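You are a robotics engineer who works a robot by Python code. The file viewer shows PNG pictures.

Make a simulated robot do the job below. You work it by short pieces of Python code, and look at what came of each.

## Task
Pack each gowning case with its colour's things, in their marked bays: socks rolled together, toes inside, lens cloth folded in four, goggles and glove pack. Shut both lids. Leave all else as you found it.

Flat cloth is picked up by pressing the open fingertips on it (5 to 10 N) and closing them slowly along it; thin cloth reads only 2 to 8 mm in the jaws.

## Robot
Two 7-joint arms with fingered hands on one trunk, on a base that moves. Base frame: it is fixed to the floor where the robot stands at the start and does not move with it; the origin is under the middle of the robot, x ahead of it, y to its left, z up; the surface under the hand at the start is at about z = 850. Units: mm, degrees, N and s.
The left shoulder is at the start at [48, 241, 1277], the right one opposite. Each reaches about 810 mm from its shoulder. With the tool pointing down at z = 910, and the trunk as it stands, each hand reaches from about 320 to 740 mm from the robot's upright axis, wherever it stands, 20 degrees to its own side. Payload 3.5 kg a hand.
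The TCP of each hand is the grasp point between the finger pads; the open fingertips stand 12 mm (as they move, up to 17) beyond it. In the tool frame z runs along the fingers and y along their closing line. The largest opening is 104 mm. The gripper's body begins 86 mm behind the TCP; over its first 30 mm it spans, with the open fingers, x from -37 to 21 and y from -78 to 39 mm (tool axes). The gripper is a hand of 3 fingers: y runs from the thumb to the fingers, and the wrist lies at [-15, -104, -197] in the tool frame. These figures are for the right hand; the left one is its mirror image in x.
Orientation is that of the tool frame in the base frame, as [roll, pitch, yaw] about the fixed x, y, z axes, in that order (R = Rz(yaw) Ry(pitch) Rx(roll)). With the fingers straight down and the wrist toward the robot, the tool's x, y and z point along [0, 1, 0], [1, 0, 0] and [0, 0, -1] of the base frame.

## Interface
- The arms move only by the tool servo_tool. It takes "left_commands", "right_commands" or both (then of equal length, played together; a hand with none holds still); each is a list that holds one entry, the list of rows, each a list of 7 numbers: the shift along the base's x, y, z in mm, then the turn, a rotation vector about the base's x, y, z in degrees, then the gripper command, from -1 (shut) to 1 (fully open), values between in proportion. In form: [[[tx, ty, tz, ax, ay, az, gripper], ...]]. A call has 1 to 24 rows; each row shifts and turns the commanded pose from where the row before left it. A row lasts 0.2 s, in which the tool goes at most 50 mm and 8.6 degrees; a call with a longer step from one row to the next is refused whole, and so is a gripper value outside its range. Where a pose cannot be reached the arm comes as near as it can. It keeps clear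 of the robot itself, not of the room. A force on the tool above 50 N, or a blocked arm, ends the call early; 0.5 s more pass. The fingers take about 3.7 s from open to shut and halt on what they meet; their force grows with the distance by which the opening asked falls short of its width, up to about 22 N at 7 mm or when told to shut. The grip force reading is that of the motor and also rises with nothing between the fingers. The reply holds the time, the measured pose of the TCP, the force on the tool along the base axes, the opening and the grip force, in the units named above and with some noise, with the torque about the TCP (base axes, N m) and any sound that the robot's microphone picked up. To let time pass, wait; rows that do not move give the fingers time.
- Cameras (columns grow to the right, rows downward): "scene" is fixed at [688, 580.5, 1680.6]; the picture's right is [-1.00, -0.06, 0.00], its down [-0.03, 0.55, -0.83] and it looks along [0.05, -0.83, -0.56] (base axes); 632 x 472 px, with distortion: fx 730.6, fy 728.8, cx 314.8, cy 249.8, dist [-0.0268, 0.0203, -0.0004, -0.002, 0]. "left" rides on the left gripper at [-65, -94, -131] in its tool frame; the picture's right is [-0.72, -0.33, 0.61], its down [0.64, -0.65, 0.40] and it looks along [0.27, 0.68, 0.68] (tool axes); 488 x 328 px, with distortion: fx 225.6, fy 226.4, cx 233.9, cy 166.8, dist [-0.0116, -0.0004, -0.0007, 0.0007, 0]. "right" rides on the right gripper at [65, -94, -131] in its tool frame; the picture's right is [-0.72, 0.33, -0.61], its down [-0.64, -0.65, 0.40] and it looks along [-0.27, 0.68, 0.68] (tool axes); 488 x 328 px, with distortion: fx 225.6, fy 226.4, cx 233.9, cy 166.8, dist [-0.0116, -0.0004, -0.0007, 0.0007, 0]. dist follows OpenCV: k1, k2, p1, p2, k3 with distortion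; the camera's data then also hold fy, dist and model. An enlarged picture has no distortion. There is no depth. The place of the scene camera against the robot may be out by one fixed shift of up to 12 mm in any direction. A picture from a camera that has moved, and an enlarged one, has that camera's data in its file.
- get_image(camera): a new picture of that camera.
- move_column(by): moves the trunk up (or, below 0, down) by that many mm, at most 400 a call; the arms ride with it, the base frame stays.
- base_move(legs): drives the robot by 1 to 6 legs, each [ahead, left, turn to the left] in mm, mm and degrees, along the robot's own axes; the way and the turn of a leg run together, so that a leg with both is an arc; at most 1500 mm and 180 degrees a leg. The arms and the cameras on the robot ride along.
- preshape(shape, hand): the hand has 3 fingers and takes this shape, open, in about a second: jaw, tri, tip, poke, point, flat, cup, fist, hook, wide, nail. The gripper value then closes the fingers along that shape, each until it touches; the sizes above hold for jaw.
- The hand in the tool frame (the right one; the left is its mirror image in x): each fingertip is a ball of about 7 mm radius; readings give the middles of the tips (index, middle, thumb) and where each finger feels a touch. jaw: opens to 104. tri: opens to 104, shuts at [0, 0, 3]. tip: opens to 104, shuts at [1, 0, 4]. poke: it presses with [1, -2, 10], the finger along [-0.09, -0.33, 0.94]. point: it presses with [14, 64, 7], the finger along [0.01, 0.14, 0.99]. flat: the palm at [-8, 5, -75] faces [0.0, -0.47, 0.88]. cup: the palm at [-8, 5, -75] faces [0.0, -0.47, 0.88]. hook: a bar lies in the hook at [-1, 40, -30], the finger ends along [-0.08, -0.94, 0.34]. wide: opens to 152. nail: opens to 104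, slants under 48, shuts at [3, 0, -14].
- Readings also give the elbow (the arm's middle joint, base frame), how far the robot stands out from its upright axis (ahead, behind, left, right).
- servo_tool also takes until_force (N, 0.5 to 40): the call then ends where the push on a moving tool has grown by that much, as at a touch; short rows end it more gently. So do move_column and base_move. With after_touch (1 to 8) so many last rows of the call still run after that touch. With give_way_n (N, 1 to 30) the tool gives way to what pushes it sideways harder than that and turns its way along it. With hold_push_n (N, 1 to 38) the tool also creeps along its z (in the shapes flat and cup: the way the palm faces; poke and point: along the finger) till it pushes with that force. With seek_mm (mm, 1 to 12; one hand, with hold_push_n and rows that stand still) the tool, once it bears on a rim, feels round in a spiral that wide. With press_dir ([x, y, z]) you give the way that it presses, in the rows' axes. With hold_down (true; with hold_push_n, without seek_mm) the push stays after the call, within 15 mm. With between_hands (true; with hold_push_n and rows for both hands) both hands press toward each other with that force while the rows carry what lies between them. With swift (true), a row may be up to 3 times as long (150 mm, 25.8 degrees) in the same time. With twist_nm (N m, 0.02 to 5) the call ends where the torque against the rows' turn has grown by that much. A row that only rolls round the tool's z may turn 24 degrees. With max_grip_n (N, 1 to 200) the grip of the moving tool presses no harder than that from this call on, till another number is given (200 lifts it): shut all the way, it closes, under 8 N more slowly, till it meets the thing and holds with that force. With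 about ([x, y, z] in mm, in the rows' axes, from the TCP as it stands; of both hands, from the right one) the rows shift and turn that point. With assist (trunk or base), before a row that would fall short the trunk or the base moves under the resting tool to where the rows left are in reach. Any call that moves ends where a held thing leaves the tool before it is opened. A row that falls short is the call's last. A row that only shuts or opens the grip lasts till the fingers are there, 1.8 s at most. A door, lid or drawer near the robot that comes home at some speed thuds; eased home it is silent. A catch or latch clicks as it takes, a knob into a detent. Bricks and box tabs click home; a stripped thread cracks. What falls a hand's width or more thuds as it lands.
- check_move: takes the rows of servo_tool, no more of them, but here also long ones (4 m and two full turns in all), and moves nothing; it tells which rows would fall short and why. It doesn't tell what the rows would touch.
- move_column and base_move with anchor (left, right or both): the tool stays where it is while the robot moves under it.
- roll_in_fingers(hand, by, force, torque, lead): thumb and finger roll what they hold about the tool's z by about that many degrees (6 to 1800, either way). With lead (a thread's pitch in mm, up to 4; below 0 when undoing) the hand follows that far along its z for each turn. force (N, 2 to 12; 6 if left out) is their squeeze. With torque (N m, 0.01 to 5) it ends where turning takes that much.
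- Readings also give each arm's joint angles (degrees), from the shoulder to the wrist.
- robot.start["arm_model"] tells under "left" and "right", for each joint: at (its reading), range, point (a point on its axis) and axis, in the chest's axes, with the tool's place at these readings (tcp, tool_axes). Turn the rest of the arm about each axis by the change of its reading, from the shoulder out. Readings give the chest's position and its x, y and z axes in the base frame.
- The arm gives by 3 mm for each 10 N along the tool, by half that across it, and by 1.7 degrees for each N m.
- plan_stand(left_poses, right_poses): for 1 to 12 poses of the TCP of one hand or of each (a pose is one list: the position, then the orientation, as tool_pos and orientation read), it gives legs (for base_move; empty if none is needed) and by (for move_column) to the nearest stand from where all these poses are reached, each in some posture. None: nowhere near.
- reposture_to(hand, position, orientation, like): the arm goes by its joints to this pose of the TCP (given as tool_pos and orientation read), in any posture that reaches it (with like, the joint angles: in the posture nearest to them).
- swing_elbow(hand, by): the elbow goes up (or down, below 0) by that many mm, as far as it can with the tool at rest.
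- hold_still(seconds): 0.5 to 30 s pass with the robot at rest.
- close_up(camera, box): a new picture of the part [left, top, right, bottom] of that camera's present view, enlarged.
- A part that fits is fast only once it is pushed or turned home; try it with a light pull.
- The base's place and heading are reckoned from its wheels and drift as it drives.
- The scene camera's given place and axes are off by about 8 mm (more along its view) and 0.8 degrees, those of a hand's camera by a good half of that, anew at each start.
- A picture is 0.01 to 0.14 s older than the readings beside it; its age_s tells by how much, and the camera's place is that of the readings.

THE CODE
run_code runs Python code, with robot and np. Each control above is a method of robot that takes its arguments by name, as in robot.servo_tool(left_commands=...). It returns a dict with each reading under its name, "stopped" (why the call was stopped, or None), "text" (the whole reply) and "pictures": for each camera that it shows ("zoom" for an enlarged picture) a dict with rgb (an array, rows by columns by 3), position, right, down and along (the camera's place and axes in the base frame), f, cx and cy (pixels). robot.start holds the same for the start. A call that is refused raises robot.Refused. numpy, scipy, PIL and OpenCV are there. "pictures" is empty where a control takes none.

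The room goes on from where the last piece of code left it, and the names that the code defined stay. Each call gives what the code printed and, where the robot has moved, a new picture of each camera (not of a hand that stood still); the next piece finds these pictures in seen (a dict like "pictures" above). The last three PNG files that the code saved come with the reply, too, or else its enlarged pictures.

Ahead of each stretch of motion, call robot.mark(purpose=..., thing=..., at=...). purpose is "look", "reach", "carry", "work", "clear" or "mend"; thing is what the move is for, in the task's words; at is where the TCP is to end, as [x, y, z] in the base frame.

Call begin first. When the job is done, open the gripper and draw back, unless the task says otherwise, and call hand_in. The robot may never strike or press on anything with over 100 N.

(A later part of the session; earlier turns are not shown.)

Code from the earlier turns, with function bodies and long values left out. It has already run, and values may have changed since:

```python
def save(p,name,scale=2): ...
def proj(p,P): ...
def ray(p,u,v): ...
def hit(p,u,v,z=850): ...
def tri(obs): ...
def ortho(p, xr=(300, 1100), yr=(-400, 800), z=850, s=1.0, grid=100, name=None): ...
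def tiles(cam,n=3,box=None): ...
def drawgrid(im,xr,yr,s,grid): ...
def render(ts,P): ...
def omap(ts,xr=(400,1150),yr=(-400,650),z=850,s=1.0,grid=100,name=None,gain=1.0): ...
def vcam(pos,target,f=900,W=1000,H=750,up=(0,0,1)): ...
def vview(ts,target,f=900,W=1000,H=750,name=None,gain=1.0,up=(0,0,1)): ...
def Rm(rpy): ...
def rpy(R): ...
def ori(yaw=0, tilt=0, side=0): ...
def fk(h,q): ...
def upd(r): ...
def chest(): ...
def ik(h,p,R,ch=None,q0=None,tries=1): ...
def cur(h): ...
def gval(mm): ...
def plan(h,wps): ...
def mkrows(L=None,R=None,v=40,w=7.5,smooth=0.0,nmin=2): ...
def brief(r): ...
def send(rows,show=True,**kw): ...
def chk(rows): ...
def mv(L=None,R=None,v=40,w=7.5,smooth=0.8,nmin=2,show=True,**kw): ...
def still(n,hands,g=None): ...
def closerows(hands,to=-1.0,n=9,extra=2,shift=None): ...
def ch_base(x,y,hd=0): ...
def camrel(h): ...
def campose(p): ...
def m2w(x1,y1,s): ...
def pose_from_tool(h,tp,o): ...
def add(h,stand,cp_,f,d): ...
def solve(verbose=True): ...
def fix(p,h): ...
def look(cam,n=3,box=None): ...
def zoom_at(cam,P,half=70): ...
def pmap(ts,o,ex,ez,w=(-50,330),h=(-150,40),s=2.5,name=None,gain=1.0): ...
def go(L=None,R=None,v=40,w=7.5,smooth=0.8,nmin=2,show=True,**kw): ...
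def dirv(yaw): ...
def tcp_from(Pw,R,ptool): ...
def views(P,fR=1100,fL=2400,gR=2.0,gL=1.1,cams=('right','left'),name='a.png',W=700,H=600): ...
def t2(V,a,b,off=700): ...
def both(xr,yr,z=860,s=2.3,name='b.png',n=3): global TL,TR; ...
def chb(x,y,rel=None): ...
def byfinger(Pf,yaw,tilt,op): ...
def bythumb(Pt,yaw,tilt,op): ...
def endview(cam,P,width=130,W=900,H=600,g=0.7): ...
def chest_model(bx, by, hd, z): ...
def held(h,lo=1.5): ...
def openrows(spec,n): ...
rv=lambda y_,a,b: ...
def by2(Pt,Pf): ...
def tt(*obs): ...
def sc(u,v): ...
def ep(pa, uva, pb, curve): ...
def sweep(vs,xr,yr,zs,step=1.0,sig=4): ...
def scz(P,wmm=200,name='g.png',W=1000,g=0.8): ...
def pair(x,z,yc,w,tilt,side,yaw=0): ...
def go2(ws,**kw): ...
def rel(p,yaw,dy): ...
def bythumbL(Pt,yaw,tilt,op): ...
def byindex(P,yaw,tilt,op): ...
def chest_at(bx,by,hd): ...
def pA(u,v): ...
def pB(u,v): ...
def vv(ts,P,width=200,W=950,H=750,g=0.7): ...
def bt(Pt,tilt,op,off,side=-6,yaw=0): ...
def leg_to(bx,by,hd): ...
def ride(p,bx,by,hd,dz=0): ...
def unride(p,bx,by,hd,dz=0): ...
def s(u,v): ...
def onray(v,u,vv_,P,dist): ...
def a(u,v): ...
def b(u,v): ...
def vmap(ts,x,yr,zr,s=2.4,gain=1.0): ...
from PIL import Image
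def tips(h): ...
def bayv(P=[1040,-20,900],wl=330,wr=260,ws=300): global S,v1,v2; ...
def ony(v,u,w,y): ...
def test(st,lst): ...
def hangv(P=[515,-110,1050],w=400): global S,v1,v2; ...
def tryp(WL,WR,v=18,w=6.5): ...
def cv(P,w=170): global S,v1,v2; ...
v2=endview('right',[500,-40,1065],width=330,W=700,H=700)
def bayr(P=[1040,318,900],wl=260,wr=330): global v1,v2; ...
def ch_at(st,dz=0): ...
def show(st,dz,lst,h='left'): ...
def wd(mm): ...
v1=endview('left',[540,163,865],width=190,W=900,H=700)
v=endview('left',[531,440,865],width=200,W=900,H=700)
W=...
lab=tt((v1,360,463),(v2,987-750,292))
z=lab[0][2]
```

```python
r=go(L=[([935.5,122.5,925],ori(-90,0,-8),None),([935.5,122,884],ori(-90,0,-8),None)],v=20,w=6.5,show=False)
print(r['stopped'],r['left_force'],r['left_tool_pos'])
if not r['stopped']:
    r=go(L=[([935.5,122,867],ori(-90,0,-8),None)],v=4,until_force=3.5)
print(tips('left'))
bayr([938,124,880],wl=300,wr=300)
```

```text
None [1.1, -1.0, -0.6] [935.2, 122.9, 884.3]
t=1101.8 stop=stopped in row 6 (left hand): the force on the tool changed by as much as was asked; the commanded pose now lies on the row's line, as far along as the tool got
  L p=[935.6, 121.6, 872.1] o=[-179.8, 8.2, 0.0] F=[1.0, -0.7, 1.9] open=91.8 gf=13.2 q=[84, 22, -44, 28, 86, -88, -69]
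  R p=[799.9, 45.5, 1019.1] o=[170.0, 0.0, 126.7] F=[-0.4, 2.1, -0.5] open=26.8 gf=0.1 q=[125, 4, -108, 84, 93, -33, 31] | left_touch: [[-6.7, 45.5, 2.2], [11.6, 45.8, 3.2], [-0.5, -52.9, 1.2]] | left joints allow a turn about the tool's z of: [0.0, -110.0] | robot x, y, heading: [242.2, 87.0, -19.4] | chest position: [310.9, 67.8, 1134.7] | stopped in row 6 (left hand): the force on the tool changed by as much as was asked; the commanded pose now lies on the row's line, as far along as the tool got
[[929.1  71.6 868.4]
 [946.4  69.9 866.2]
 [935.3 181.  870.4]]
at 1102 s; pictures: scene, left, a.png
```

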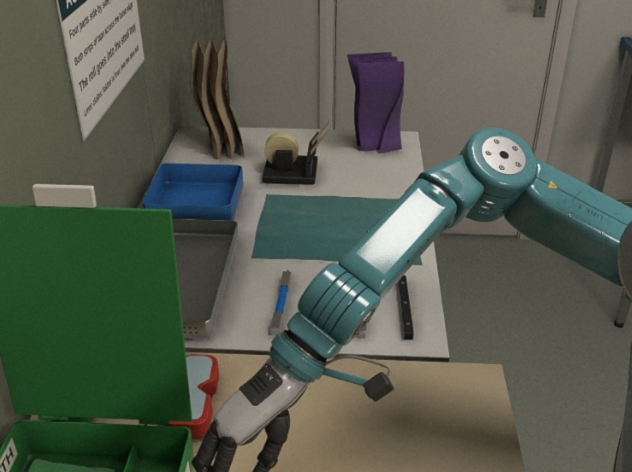

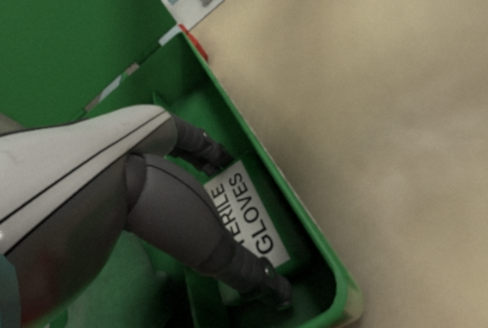

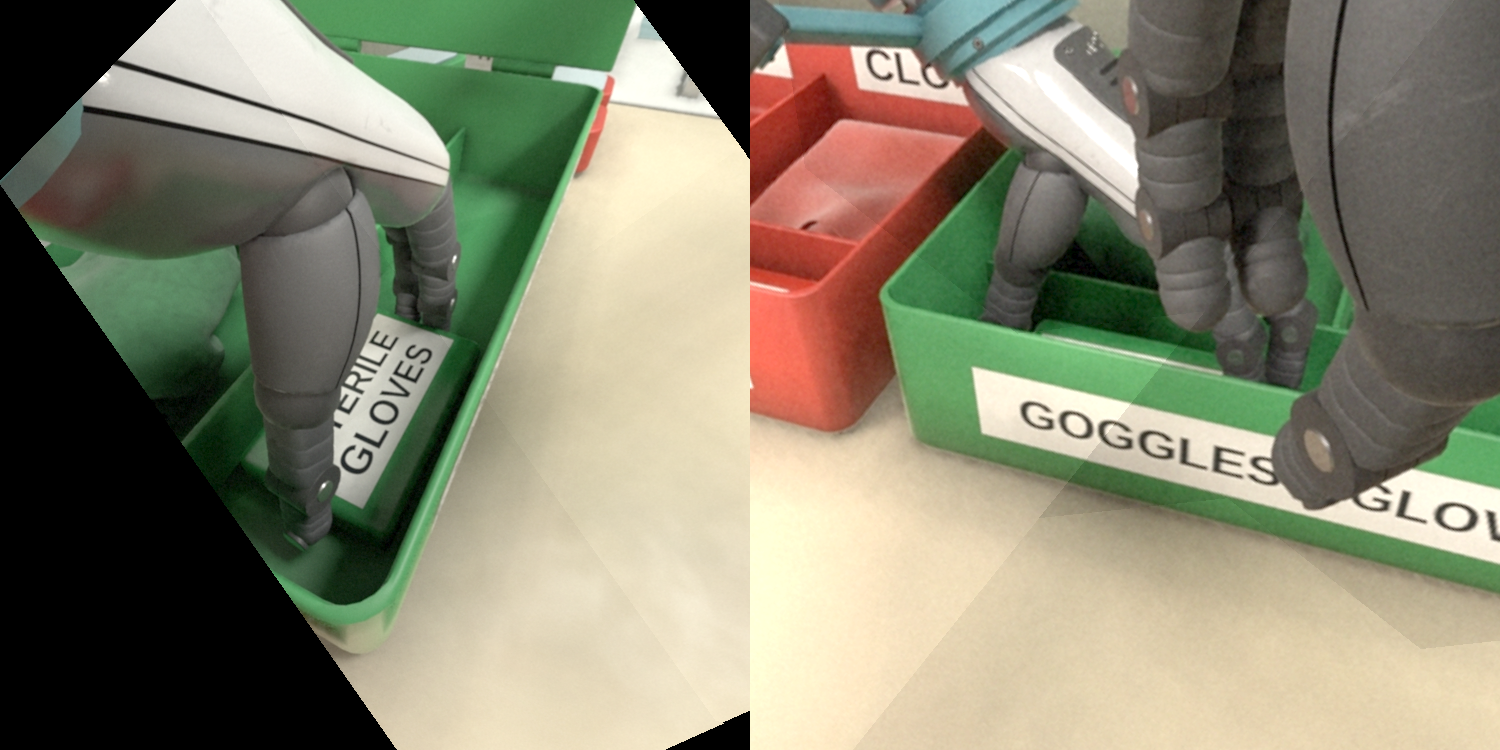

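```python
robot.mark(purpose='clear',thing='green glove pack',at=[740,180,1010])
r=send({'left':[[0,1,0.3,0,0,0,gval(wd(104))],[0,1,0.3,0,0,0,gval(wd(104))],[0,0,1,0,0,0,gval(wd(104))]]})
print(tips('left'))
WL=[([937,124,895],ori(-90,0,-8),None),([940,124,955],ori(-90,0,-8),None),([860,150,995],ori(-90,0,-4),None),([740,180,1010],ori(-90,0,0),None)]
WR=[([798,30,1019],ori(35,10),None),([792,-20,1022],ori(28,11),None),([785,-140,1022],ori(14,13),50),([795,-265,1005],ori(0,15),70)]
tryp(WL,WR,v=30)
```

```text
t=1102.8 stop=None
  L p=[935.4, 124.4, 872.9] o=[-179.9, 8.3, 0.0] F=[0.8, -1.2, -0.8] open=102.9 gf=0.1 q=[84, 23, -44, 28, 86, -88, -69]
  R p=[800.1, 45.6, 1019.1] o=[170.0, 0.0, 126.7] F=[-0.5, 2.1, -0.3] open=26.8 gf=0.1 q=[125, 4, -108, 84, 93, -33, 31] | left joints allow a turn about the tool's z of: [0.0, -110.0] | robot x, y, heading: [242.2, 87.0, -19.4] | chest position: [311.1, 67.8, 1134.6]
[[929.   67.3 870.3]
 [945.6  65.6 866.7]
 [935.6 187.7 872.9]]
12 every row is in reach
at 1103 s; pictures: scene, left
```

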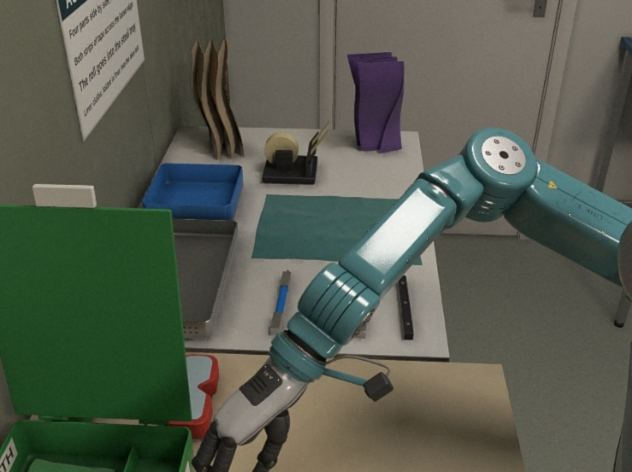

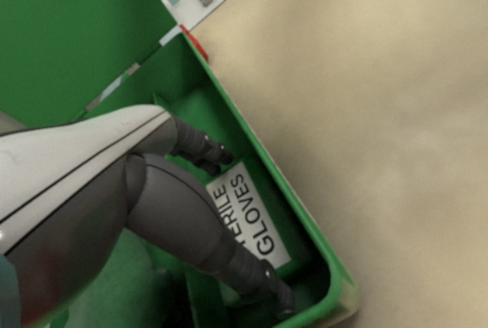

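```python
robot.mark(purpose='reach',thing='green goggles',at=[1080,-235,900])
r=go(L=WL,R=WR,v=30,w=6)
TR=look('right',3)
Image.fromarray(omap(TR,xr=(840,1180),yr=(-80,-380)[::-1],z=900,s=3,grid=50,gain=1.5)).save('b.png')
v2=endview('right',[1000,-230,890],width=330,W=1100,H=800); Image.fromarray(v2['rgb']).save('a.png')
```

```text
t=1105.7 stop=None
  L p=[740.5, 179.3, 1009.8] o=[179.9, -0.2, 0.2] F=[0.9, -0.8, -0.3] open=102.0 gf=0.1 q=[64, 60, -27, 116, 101, -89, -20]
  R p=[795.5, -265.9, 1004.7] o=[164.9, 0.1, 89.9] F=[-0.7, 2.2, 0.3] open=69.5 gf=0.0 q=[131, 39, -123, 101, 63, -35, 63] | left joints allow a turn about the tool's z of: [160.0, -190.0] | right joints allow a turn about the tool's z of: [150.0, -10.0] | robot x, y, heading: [242.2, 87.0, -19.4] | chest position: [311.7, 67.6, 1133.8]
at 1106 s; pictures: scene, right, left, b.png, a.png
```

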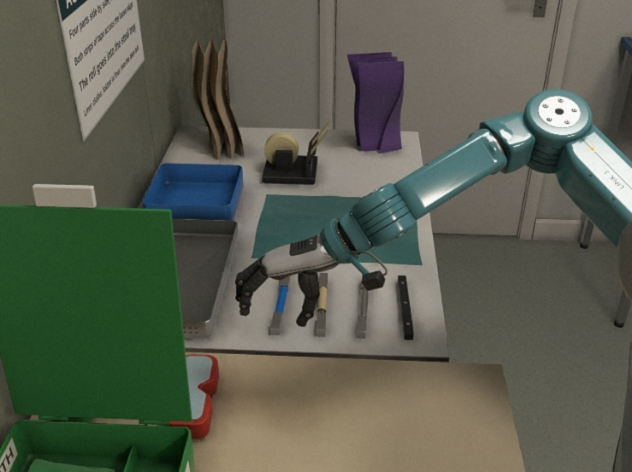

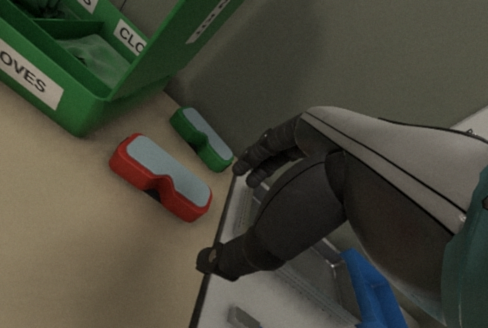

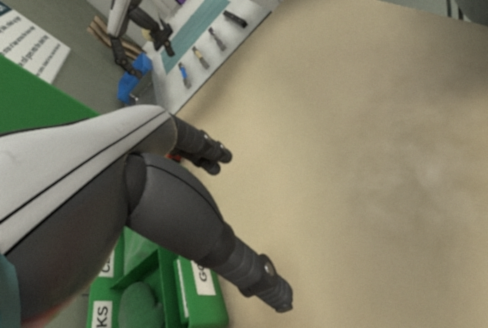

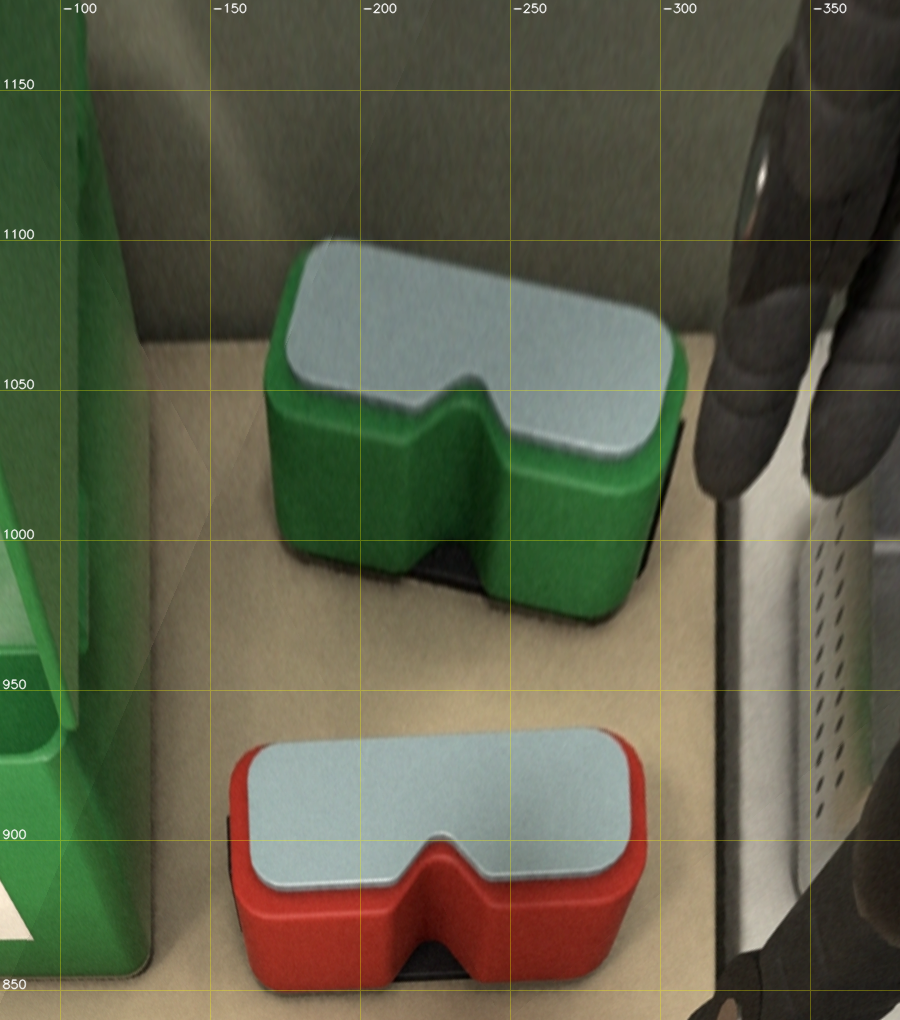

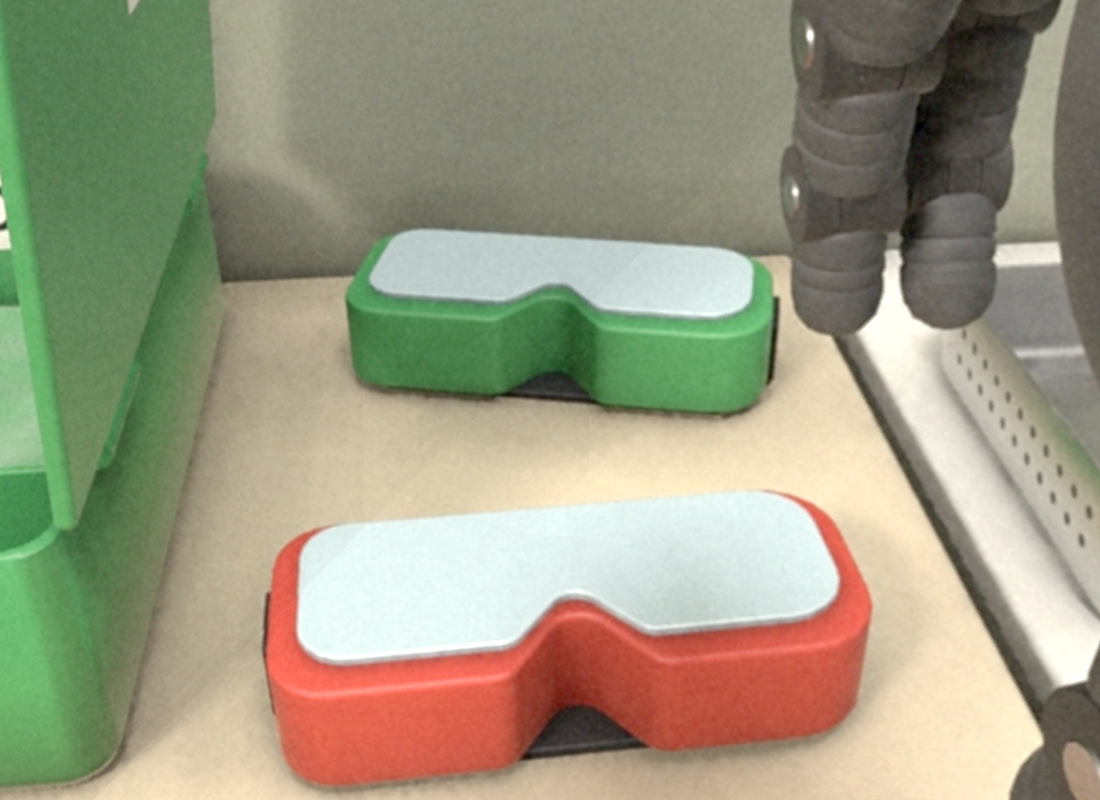

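```python
def vert(v,b,t,z0=852):
    B=hit(v,*b,z0); zs=np.linspace(z0,z0+80,321); d=[np.linalg.norm(hit(v,*t,z)[:2]-B[:2]) for z in zs]; i=int(np.argmin(d)); return B.round(1),zs[i],round(d[i],1)
print(vert(v2,(520,767),(511,674)),vert(v2,(652,748),(664,662)))
print(vert(v2,(497,393),(500,319)),vert(v2,(598,402),(596,330)))
for z in (893,897):
  print('z',z)
  for nm,uv in [('red notch',(575,597)),('red lens back',(350,523)),('red lens back',(750,491)),('red lens front',(345,661)),('red lens front',(790,618)),('red L',(268,600)),('red R',(870,600)),
              ('gr notch',(555,287)),('gr lens back',(420,230)),('gr lens back',(720,247)),('gr lens front',(400,296)),('gr lens front',(710,314)),('gr L',(347,295)),('gr R',(772,285))]:
    print('  ',nm,hit(v2,*uv,z).round(1))
print('table back',hit(v2,300,279,850).round(1),hit(v2,790,256,850).round(1))
print('case corner',hit(v2,125,740,850).round(1),hit(v2,222,300,850).round(1))
ps=fix(robot.get_image(camera='scene')['pictures']['scene'],'scene')
vl=endview('left',[1000,-150,1100],width=500,W=800,H=800)
vr=endview('right',[950,-150,1050],width=400,W=800,H=800)
Image.fromarray(np.hstack([vl['rgb'],vr['rgb']])).save('a.png')
```

```text
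(array([ 893.2, -213.1,  852. ]), np.float64(883.75), np.float64(1.7)) (array([ 896.4, -246.5,  852. ]), np.float64(881.75), np.float64(1.6))
(array([1064.5, -216.8,  852. ]), np.float64(882.25), np.float64(1.7)) (array([1055.5, -251.9,  852. ]), np.float64(881.25), np.float64(1.3))
z 893
   red notch [ 908.3 -227.9  893. ]
   red lens back [ 941.8 -172.9  893. ]
   red lens back [ 946.2 -278.9  893. ]
   red lens front [ 891.4 -173.7  893. ]
   red lens front [ 896.5 -277.6  893. ]
   red L [ 913.8 -154.5  893. ]
   red R [ 901.  -298.2  893. ]
   gr notch [1065.7 -237.5  893. ]
   gr lens back [1114.4 -192.   893. ]
   gr lens back [1090.8 -299.6  893. ]
   gr lens front [1063.9 -185.   893. ]
   gr lens front [1042.4 -286.6  893. ]
   gr L [1066.2 -167.1  893. ]
   gr R [1060.5 -311.6  893. ]
z 897
   red notch [ 903.8 -227.4  897. ]
   red lens back [ 936.7 -173.4  897. ]
   red lens back [ 941.  -277.4  897. ]
   red lens front [ 887.2 -174.2  897. ]
   red lens front [ 892.2 -276.1  897. ]
   red L [ 909.2 -155.3  897. ]
   red R [ 896.6 -296.4  897. ]
   gr notch [1058.2 -236.8  897. ]
   gr lens back [1106.  -192.1  897. ]
   gr lens back [1082.8 -297.7  897. ]
   gr lens front [1056.5 -185.3  897. ]
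   gr lens front [1035.4 -285.   897. ]
   gr L [1058.7 -167.8  897. ]
   gr R [1053.2 -309.5  897. ]
table back [1162.2 -140.4  850. ] [1164.9 -347.8  850. ]
case corner [ 912.7 -113.6  850. ] [1146.7 -110.3  850. ]
at 1106 s; pictures: a.png
```

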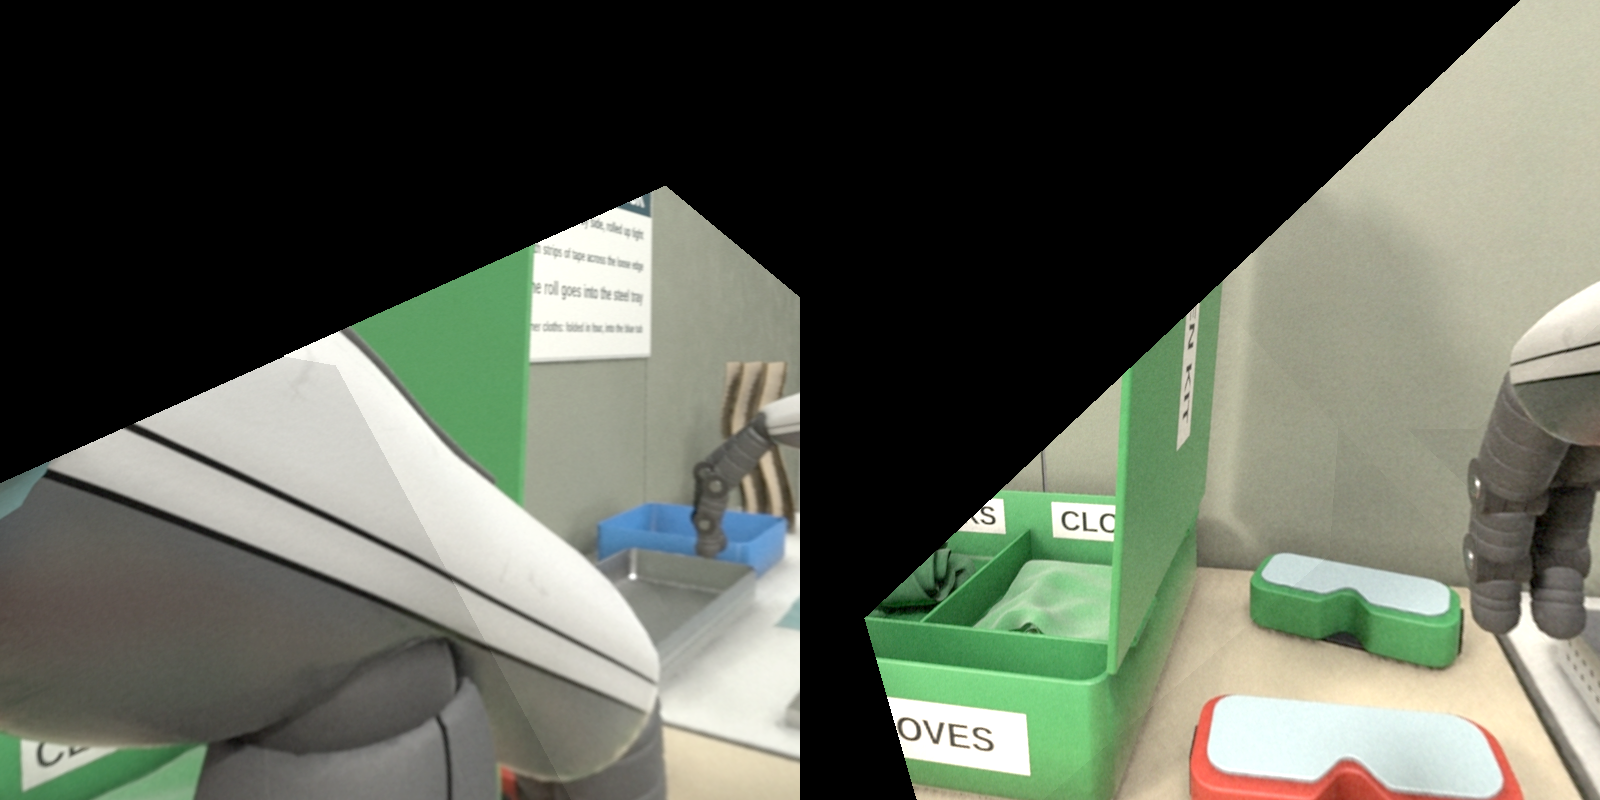

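```python
print([l for l in r['text'].split('\n') if 'stands out' in l or 'trunk' in l])
def onx(v,u,w,x):
    o,d=ray(v,u,w); return (o+d*(x-o[0])/d[0]).round(1)
print('lid front edge',onx(vr,1118-800,670,895),onx(vr,1130-800,375,895))
print('lid back edge',onx(vr,1196-800,520,1138),onx(vr,1220-800,290,1138))
for z in (884,):
  for nm,uv in [('red notch',(575,612)),('red lens back',(350,523)),('red lens back',(750,491)),('red front',(330,694)),('red front',(800,650)),('red L',(268,600)),('red R',(870,600)),('red mouth',(511,674)),('red mouth',(664,662)),
              ('gr notch',(555,300)),('gr lens back',(420,230)),('gr lens back',(720,247)),('gr front',(390,312)),('gr front',(710,336)),('gr L',(347,295)),('gr R',(772,285)),('gr mouth',(500,319)),('gr mouth',(596,330))]:
    print('  ',nm,hit(v2,*uv,887 if 'lens' in nm else 882).round(1))
TL=look('left',3)
Image.fromarray(omap(TL,xr=(300,700),yr=(-400,300),z=850,s=1.6,grid=50)).save('b.png')
print(robot.start['text'][:1500] if 'text' in robot.start else '')
```

```text
['trunk travel left (down, up): [-229.0, 525.0]', 'stands out: [700.0, 240.0, 570.0, 490.0]']
lid front edge [ 895.  -122.1  934.5] [ 895.  -131.  1070.2]
lid back edge [1138.  -112.3  906.3] [1138.  -132.2 1103.4]
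   red notch [ 915.1 -228.7  882. ]
   red lens back [ 949.5 -172.1  887. ]
   red lens back [ 954.  -281.1  887. ]
   red front [ 892.4 -169.3  882. ]
   red front [ 896.9 -281.3  882. ]
   red L [ 926.4 -152.1  882. ]
   red R [ 912.9 -303.3  882. ]
   red mouth [ 895.1 -211.5  882. ]
   red mouth [ 895.8 -248.   882. ]
   gr notch [1076.5 -238.6  882. ]
   gr lens back [1127.  -191.7  887. ]
   gr lens back [1102.6 -302.4  887. ]
   gr front [1073.  -180.8  882. ]
   gr front [1046.8 -288.2  882. ]
   gr L [1086.7 -165.4  882. ]
   gr R [1080.8 -317.3  882. ]
   gr mouth [1064.7 -218.5  882. ]
   gr mouth [1054.2 -250.5  882. ]
clock: 0.0
left_tool_pos: [552.0, 131.1, 1212.5]
left_orientation: [-179.9, 0.0, 90.0]
left_force: [0.0, 0.0, 0.0]
left_moment: [0.0, 0.0, 0.0]
left_opening: 103.6
left_grip_force: 0.1
left_shape: jaw
left_fingertips: [[-5.3, 57.7, 2.9], [10.9, 58.9, 4.1], [-0.3, -59.2, 1.3]]
left_joint angles: [93.8, 29.2, -63.7, 95.7, 58.3, -97.9, 56.7]
left_elbow: [324.0, 365.0, 1287.0]
right_tool_pos: [422.5, -285.2, 1317.8]
right_orientation: [179.9, -0.1, 90.1]
right_force: [0.0, 0.0, 0.0]
right_moment: [0.0, 0.0, 0.0]
right_opening: 103.6
right_grip_force: 0.1
right_shape: jaw
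right_fingertips: [[5.8, 58.0, 3.3], [-10.9, 59.8, 3.7], [0.4, -59.5, 1.7]]
right_joint angles: [126.4, 63.0, -78.7, 114.0, -89.3, 97.1, -129.2]
right_elbow: [182.0, -497.0, 1368.0]
trunk travel left (down, up): [-373.0, 381.0]
robot x, y, heading: [-0.1, -0.6, 0.3]
stands out: [630.0, 240.0, 440.0, 560.0]
chest position: [27.6, 0.0, 1278.7]
chest axes: [[0.9971, 0.0, -0.0766], [0.0, 1.0, 0.0], [0.0766, 0.0, 0.9971]]
at 1106 s; pictures: b.png
```

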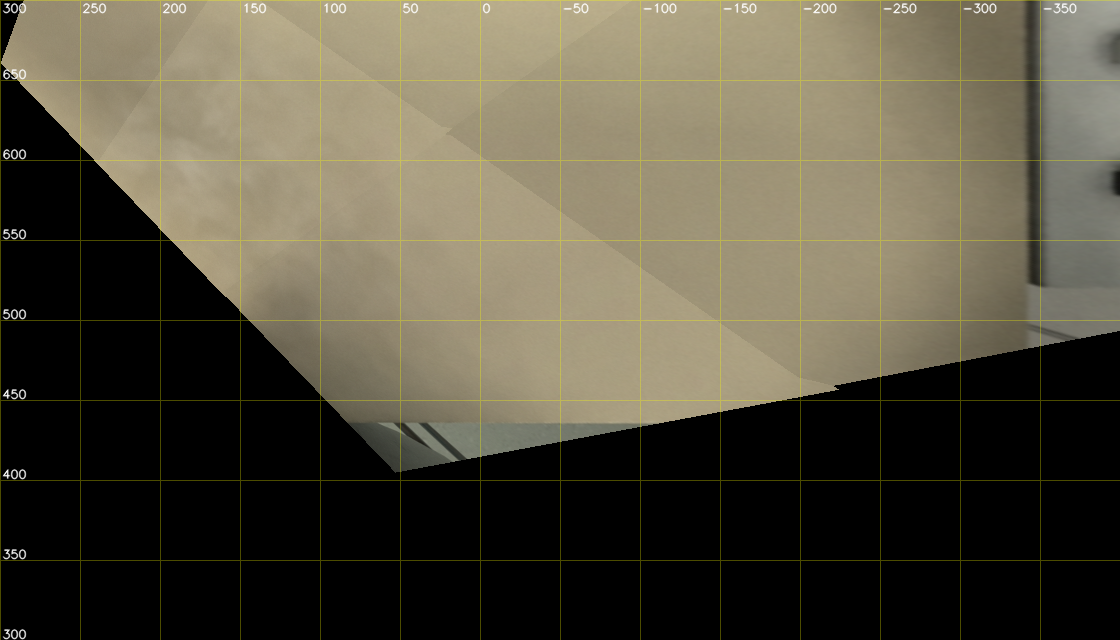

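```python
Rg=ori(-12,6,12)
for st in [(240,25,27),(240,0,25),(240,40,32)]:
    show(st,0,[('hover',[900,-266,985],ori(-5,12,5)),('pick g',[1097,-242,878],Rg),('above g',[1090,-248,950],Rg),('front',[820,-230,990],ori(0,6,5)),('mid',[820,-90,985],ori(0,6,0)),('place',[945,-12,898],ori(0,6,0)),('pick r',[930,-229,878],ori(2,6,12))],'right')
print(leg_to(240,25,27))
```

```text
stand (240, 25, 27) 0
    hover 0.0 [ 128.  106. -106.  116.   57.  -63.   48.] [ 522. -430. 1097.]
    pick g 0.1 [ 103.   61. -115.   47.   96.  -30.   33.] [ 694. -290. 1124.]
    above g 0.0 [ 117.   65. -119.   53.   92.  -39.   34.] [ 681. -309. 1157.]
    front 0.0 [ 127.  112. -100.  131.   65.  -74.   48.] [ 494. -436. 1088.]
    mid 0.0 [ 142.   80. -124.  136.   56.  -83.   83.] [ 621. -375. 1166.]
    place 0.0 [ 125.   52. -132.  102.   52.  -58.   93.] [ 703. -255. 1195.]
    pick r 0.0 [ 124.   96. -125.  101.   65.  -38.   46.] [ 564. -414. 1111.]
stand (240, 0, 25) 0
    hover 0.0 [ 132.  100. -112.  117.   54.  -64.   55.] [ 537. -455. 1109.]
    pick g 0.0 [ 104.   56. -116.   47.   92.  -31.   39.] [ 696. -306. 1126.]
    above g 0.0 [ 116.   59. -119.   53.   90.  -39.   40.] [ 684. -326. 1161.]
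    front 0.0 [ 131.  105. -105.  132.   62.  -75.   55.] [ 514. -462. 1099.]
    mid 0.0 [ 145.   68. -130.  133.   58.  -79.   91.] [ 636. -376. 1207.]
    place 0.0 [ 123.   44. -131.   97.   55.  -58.   95.] [ 707. -255. 1199.]
    pick r 0.0 [ 126.   89. -129.  102.   60.  -37.   56.] [ 579. -434. 1125.]
stand (240, 40, 32) 0
    hover 0.0 [123. 116. -98. 116.  60. -63.  41.] [ 510. -403. 1085.]
    pick g 0.1 [ 106.   71. -119.   50.   98.  -29.   29.] [ 694. -281. 1128.]
    above g 0.0 [ 122.   75. -122.   55.   92.  -40.   31.] [ 680. -299. 1153.]
    front 0.0 [122. 123. -92. 130.  68. -73.  41.] [ 476. -408. 1079.]
    mid 0.0 [ 135.   95. -113.  139.   55.  -89.   74.] [ 607. -366. 1120.]
    place 0.0 [ 129.   65. -134.  107.   49.  -61.   90.] [ 701. -261. 1181.]
    pick r 0.0 [ 120.  107. -117.  101.   70.  -39.   36.] [ 551. -392. 1097.]
[-6.479766618573167, -63.43723215064039, 46.4]
at 1106 s; pictures: none, as the robot has not moved
```

```python
v2_old=v2
r=go(R=[([900,-266,985],ori(-5,12,5),64)],v=30,show=False)
r=upd(robot.base_move(legs=[leg_to(240,32,25.5)],anchor='right')); brief(r)
TR=look('right',3)
Image.fromarray(omap(TR,xr=(980,1200),yr=(-360,-100),z=886,s=3.5,grid=50,gain=1.5)).save('b.png')
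v2=endview('right',[1090,-240,880],width=260,W=1100,H=800); Image.fromarray(v2['rgb']).save('a.png')
```

```text
t=1114.2 stop=None
  L p=[537.9, 442.3, 1010.0] o=[179.9, -0.1, 44.0] F=[1.0, -0.4, 0.1] open=102.0 gf=0.0 q=[64, 61, -28, 116, 101, -88, -21]
  R p=[892.9, -276.8, 985.1] o=[168.1, -5.0, 85.3] F=[-1.1, 1.0, -1.6] open=64.0 gf=0.0 q=[153, 108, -125, 115, 54, -69, 43] | robot x, y, heading: [239.8, 38.9, 24.6] | chest position: [305.8, 64.4, 1134.9]
at 1114 s; pictures: scene, right, left, b.png, a.png
```

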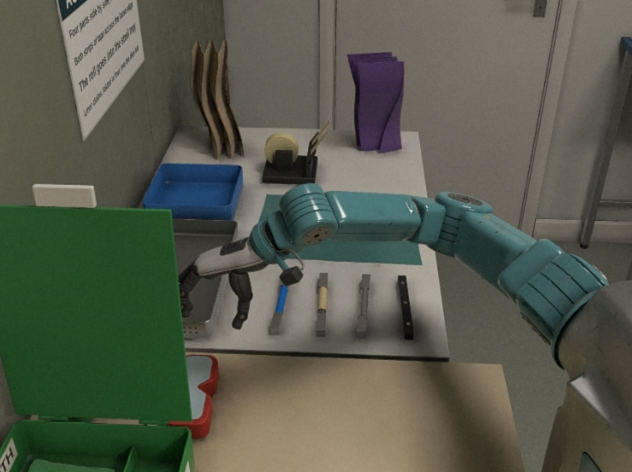

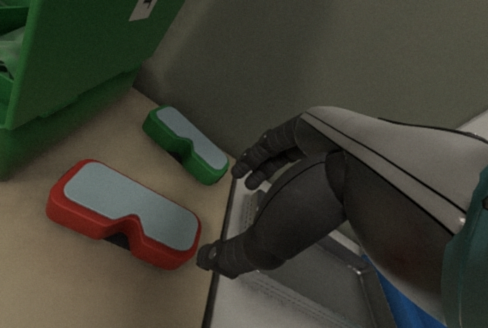

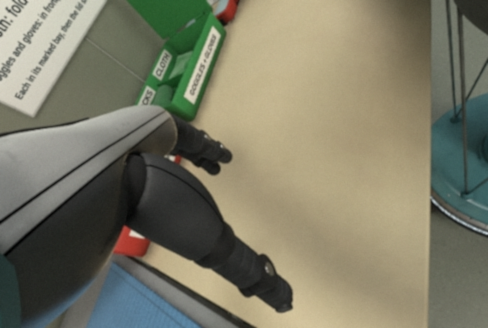

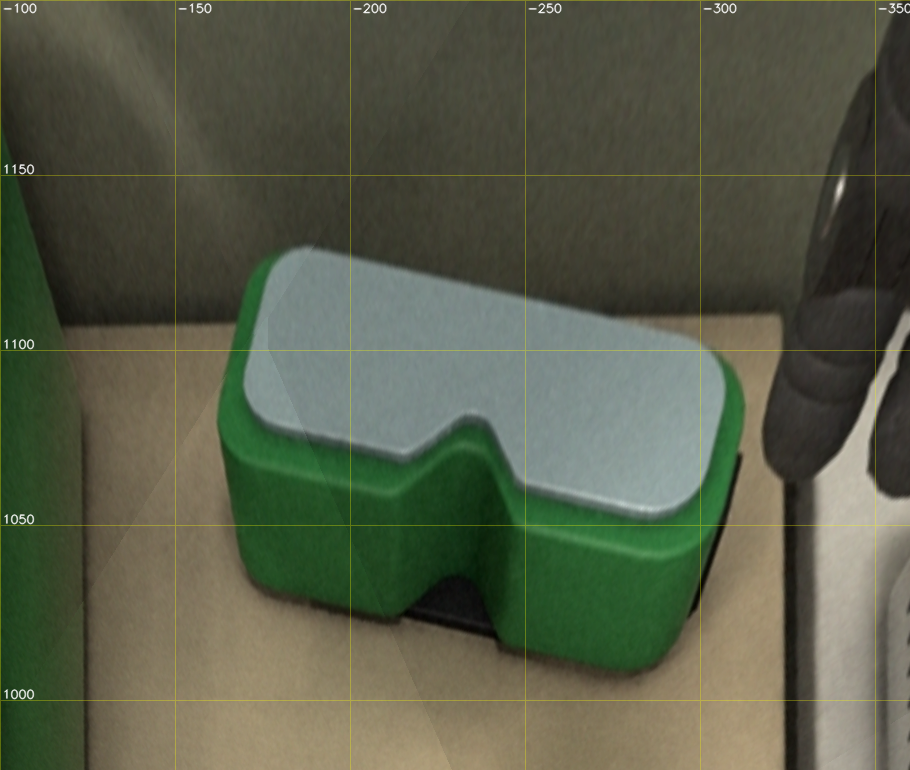

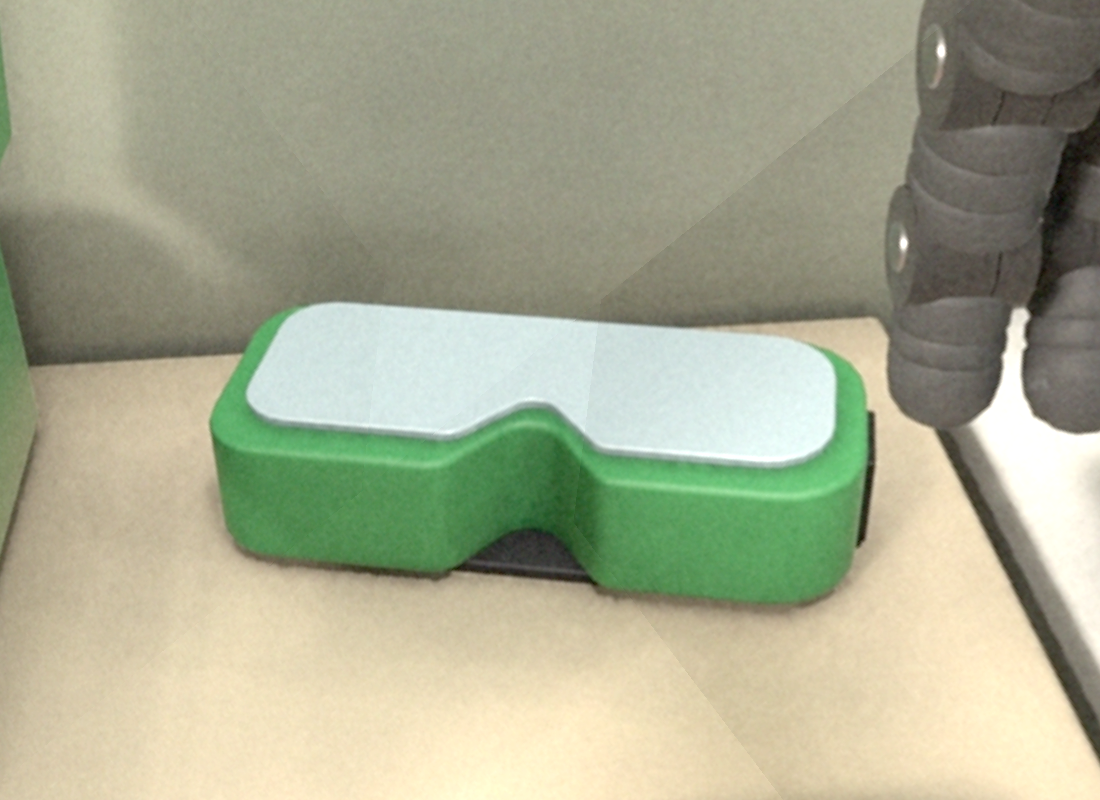

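```python
Rg=ori(-13,6,12)
W=[([1020,-262,960],ori(-10,8,12),64),([1092,-244,915],Rg,64)]
r=go(R=W,v=25)
print(tips('right'))
v2=endview('right',[1090,-240,885],width=220,W=1100,H=800); Image.fromarray(v2['rgb']).save('a.png')
TR=look('right',3)
Image.fromarray(omap(TR,xr=(1000,1200),yr=(-340,-120),z=886,s=3.5,grid=50,gain=1.5)).save('b.png')
print(seen.keys())
```

```text
t=1116.6 stop=None
  L p=[537.9, 442.3, 1010.0] o=[179.9, -0.1, 44.0] F=[0.9, -0.4, -0.5] open=102.0 gf=0.0 q=[64, 60, -27, 116, 101, -89, -20]
  R p=[1092.0, -244.0, 915.1] o=[174.0, -11.9, 78.5] F=[-1.3, 0.9, -0.6] open=64.2 gf=0.1 q=[109, 59, -116, 49, 93, -34, 35] | right joints allow a turn about the tool's z of: [50.0, -10.0] | robot x, y, heading: [239.8, 38.9, 24.6] | chest position: [305.9, 64.6, 1134.2]
[[1131.1 -246.   915.9]
 [1127.6 -262.1  913.4]
 [1053.7 -235.   907.3]]
dict_keys(['scene', 'right', 'left'])
at 1117 s; pictures: scene, right, a.png, b.png
```

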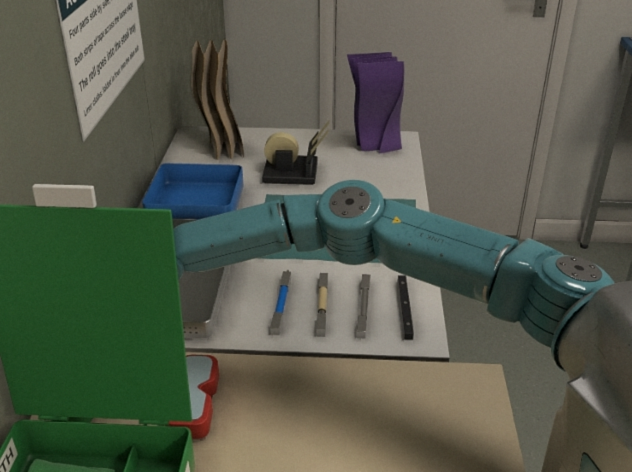

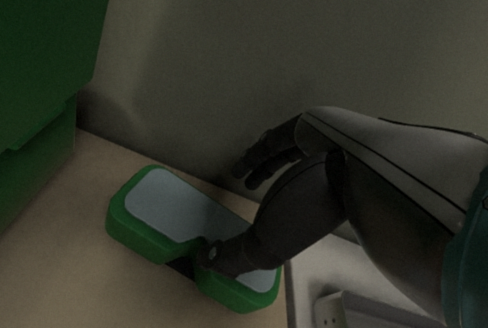

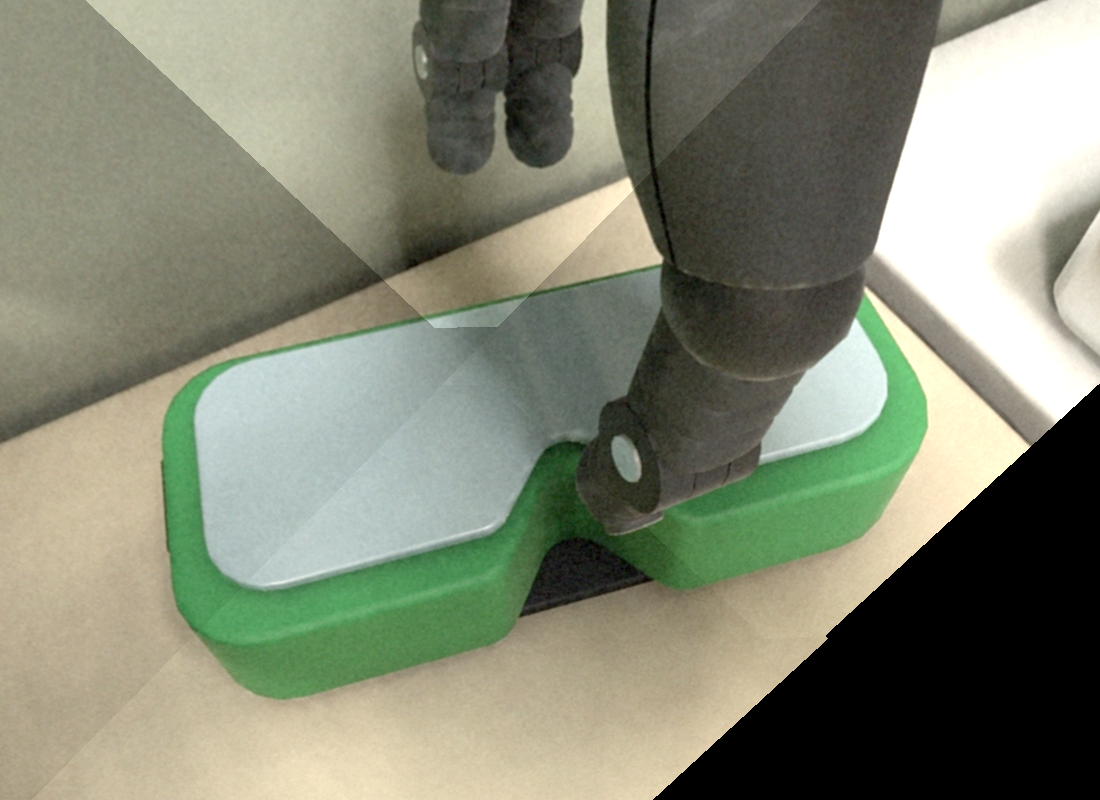

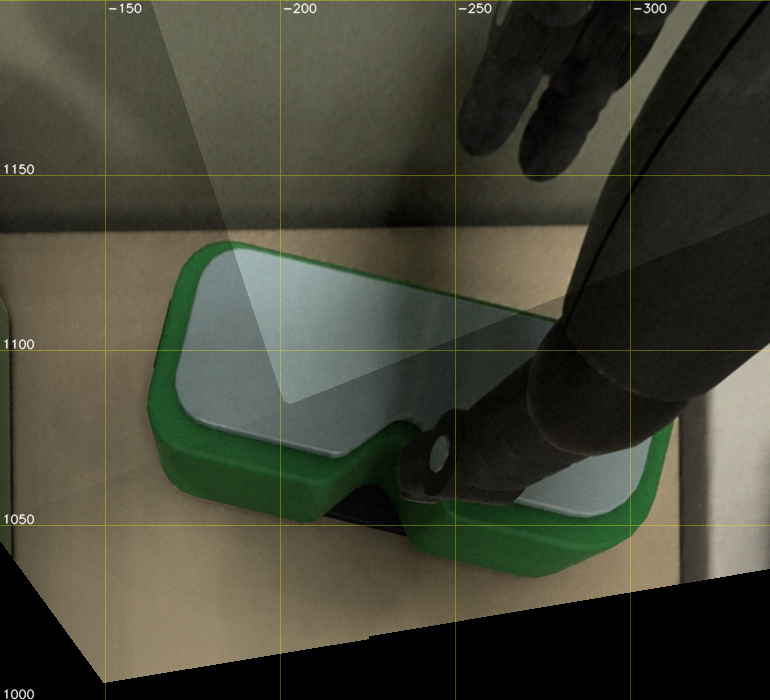

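```python
r=go(R=[([1096.5,-241,897],Rg,64),([1097.5,-240,878.5],Rg,64)],v=9,until_force=4)
print(tips('right'))
if not r['stopped']:
    r=send(closerows(['right'],to=gval(30),n=5,extra=2),max_grip_n=12)
    print(tips('right'))
v2=endview('right',[1090,-240,885],width=220,W=1100,H=800); Image.fromarray(v2['rgb']).save('a.png')
```

```text
t=1118.0 stop=stopped in row 4 (right hand): the force on the tool changed by as much as was asked; the commanded pose now lies on the row's line, as far along as the tool got
  L p=[537.6, 442.5, 1009.9] o=[179.9, 0.0, 44.0] F=[1.2, -0.9, -0.7] open=102.0 gf=0.0 q=[64, 60, -27, 116, 101, -89, -20]
  R p=[1094.7, -241.0, 902.5] o=[173.9, -11.9, 78.1] F=[-1.3, 1.0, -0.6] open=63.8 gf=0.1 q=[106, 58, -116, 47, 93, -33, 36] | right joints allow a turn about the tool's z of: [50.0, -10.0] | robot x, y, heading: [239.8, 38.9, 24.6] | chest position: [305.8, 64.7, 1134.2] | stopped in row 4 (right hand): the force on the tool changed by as much as was asked; the commanded pose now lies on the row's line, as far along as the tool got
[[1133.7 -243.2  903.3]
 [1130.1 -259.4  900.9]
 [1056.5 -231.7  894.7]]
at 1118 s; pictures: scene, right, a.png
```

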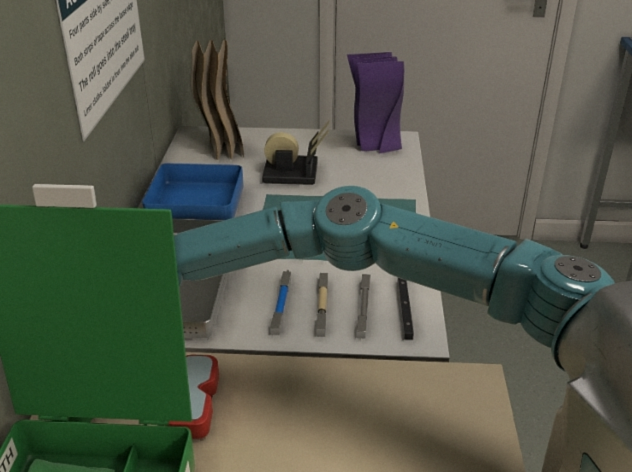

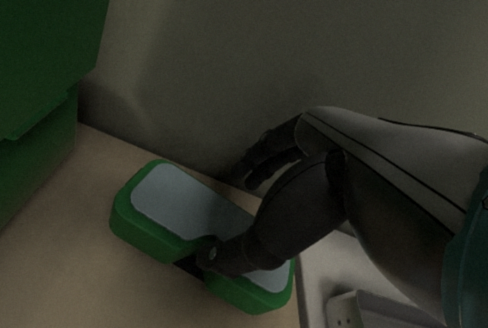

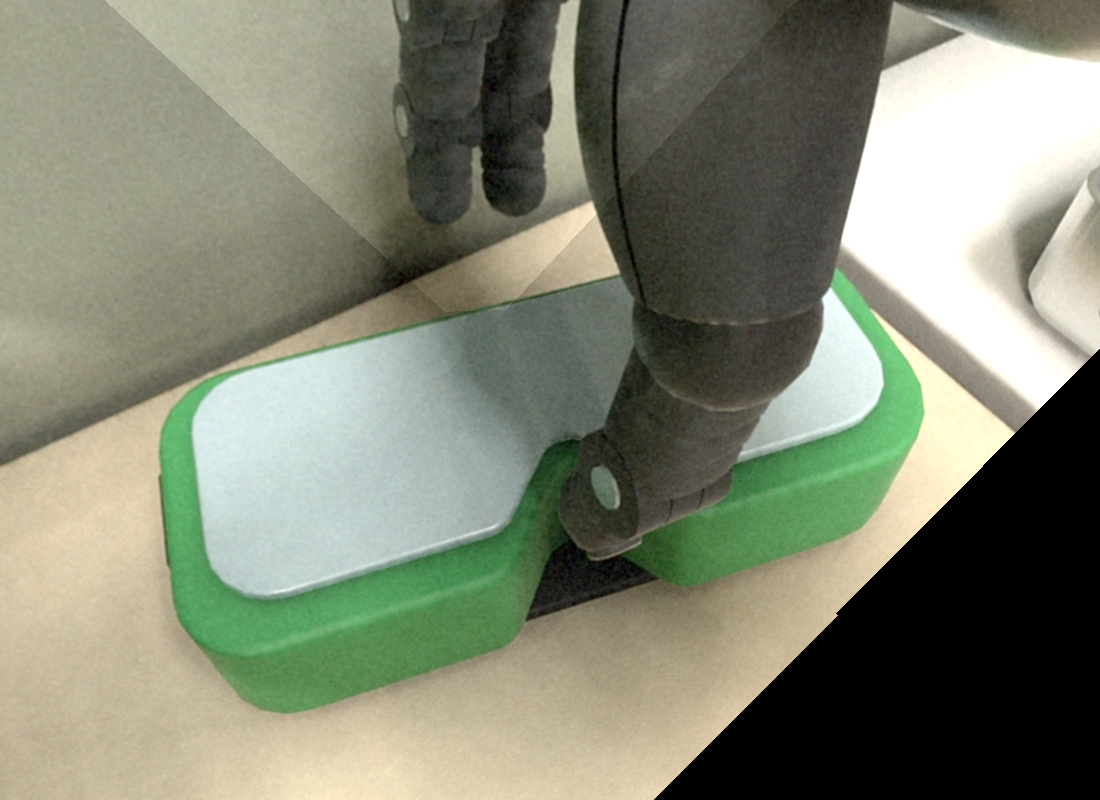

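```python
r=go(R=[([1091,-239.5,900],Rg,78),([1091,-239,895],Rg,78)],v=4,nmin=3,show=False)
print(tips('right'),r['right_force'],r['right_opening'])
r=go(R=[([1091,-239,878.5],Rg,78)],v=6,until_force=4)
print(tips('right'))
v2=endview('right',[1090,-240,885],width=220,W=1100,H=800); Image.fromarray(v2['rgb']).save('a.png')
```

```text
[[1138.2 -242.9  897.2]
 [1133.8 -258.7  893.8]
 [1047.  -228.6  886.8]] [-2.0, 0.7, 0.5] 79.3
t=1120.3 stop=None
  L p=[537.9, 442.4, 1009.9] o=[179.9, 0.0, 44.0] F=[0.9, -0.9, -1.0] open=102.0 gf=0.1 q=[64, 60, -27, 116, 101, -88, -20]
  R p=[1091.1, -239.8, 877.7] o=[173.9, -11.9, 78.1] F=[-1.8, 0.9, 0.2] open=79.2 gf=0.0 q=[103, 58, -116, 48, 92, -30, 38] | right joints allow a turn about the tool's z of: [50.0, 0.0] | robot x, y, heading: [239.8, 38.9, 24.6] | chest position: [306.1, 64.7, 1134.2]
[[1137.5 -243.6  880. ]
 [1133.1 -259.4  876.6]
 [1046.3 -229.3  869.6]]
at 1120 s; pictures: scene, right, a.png
```

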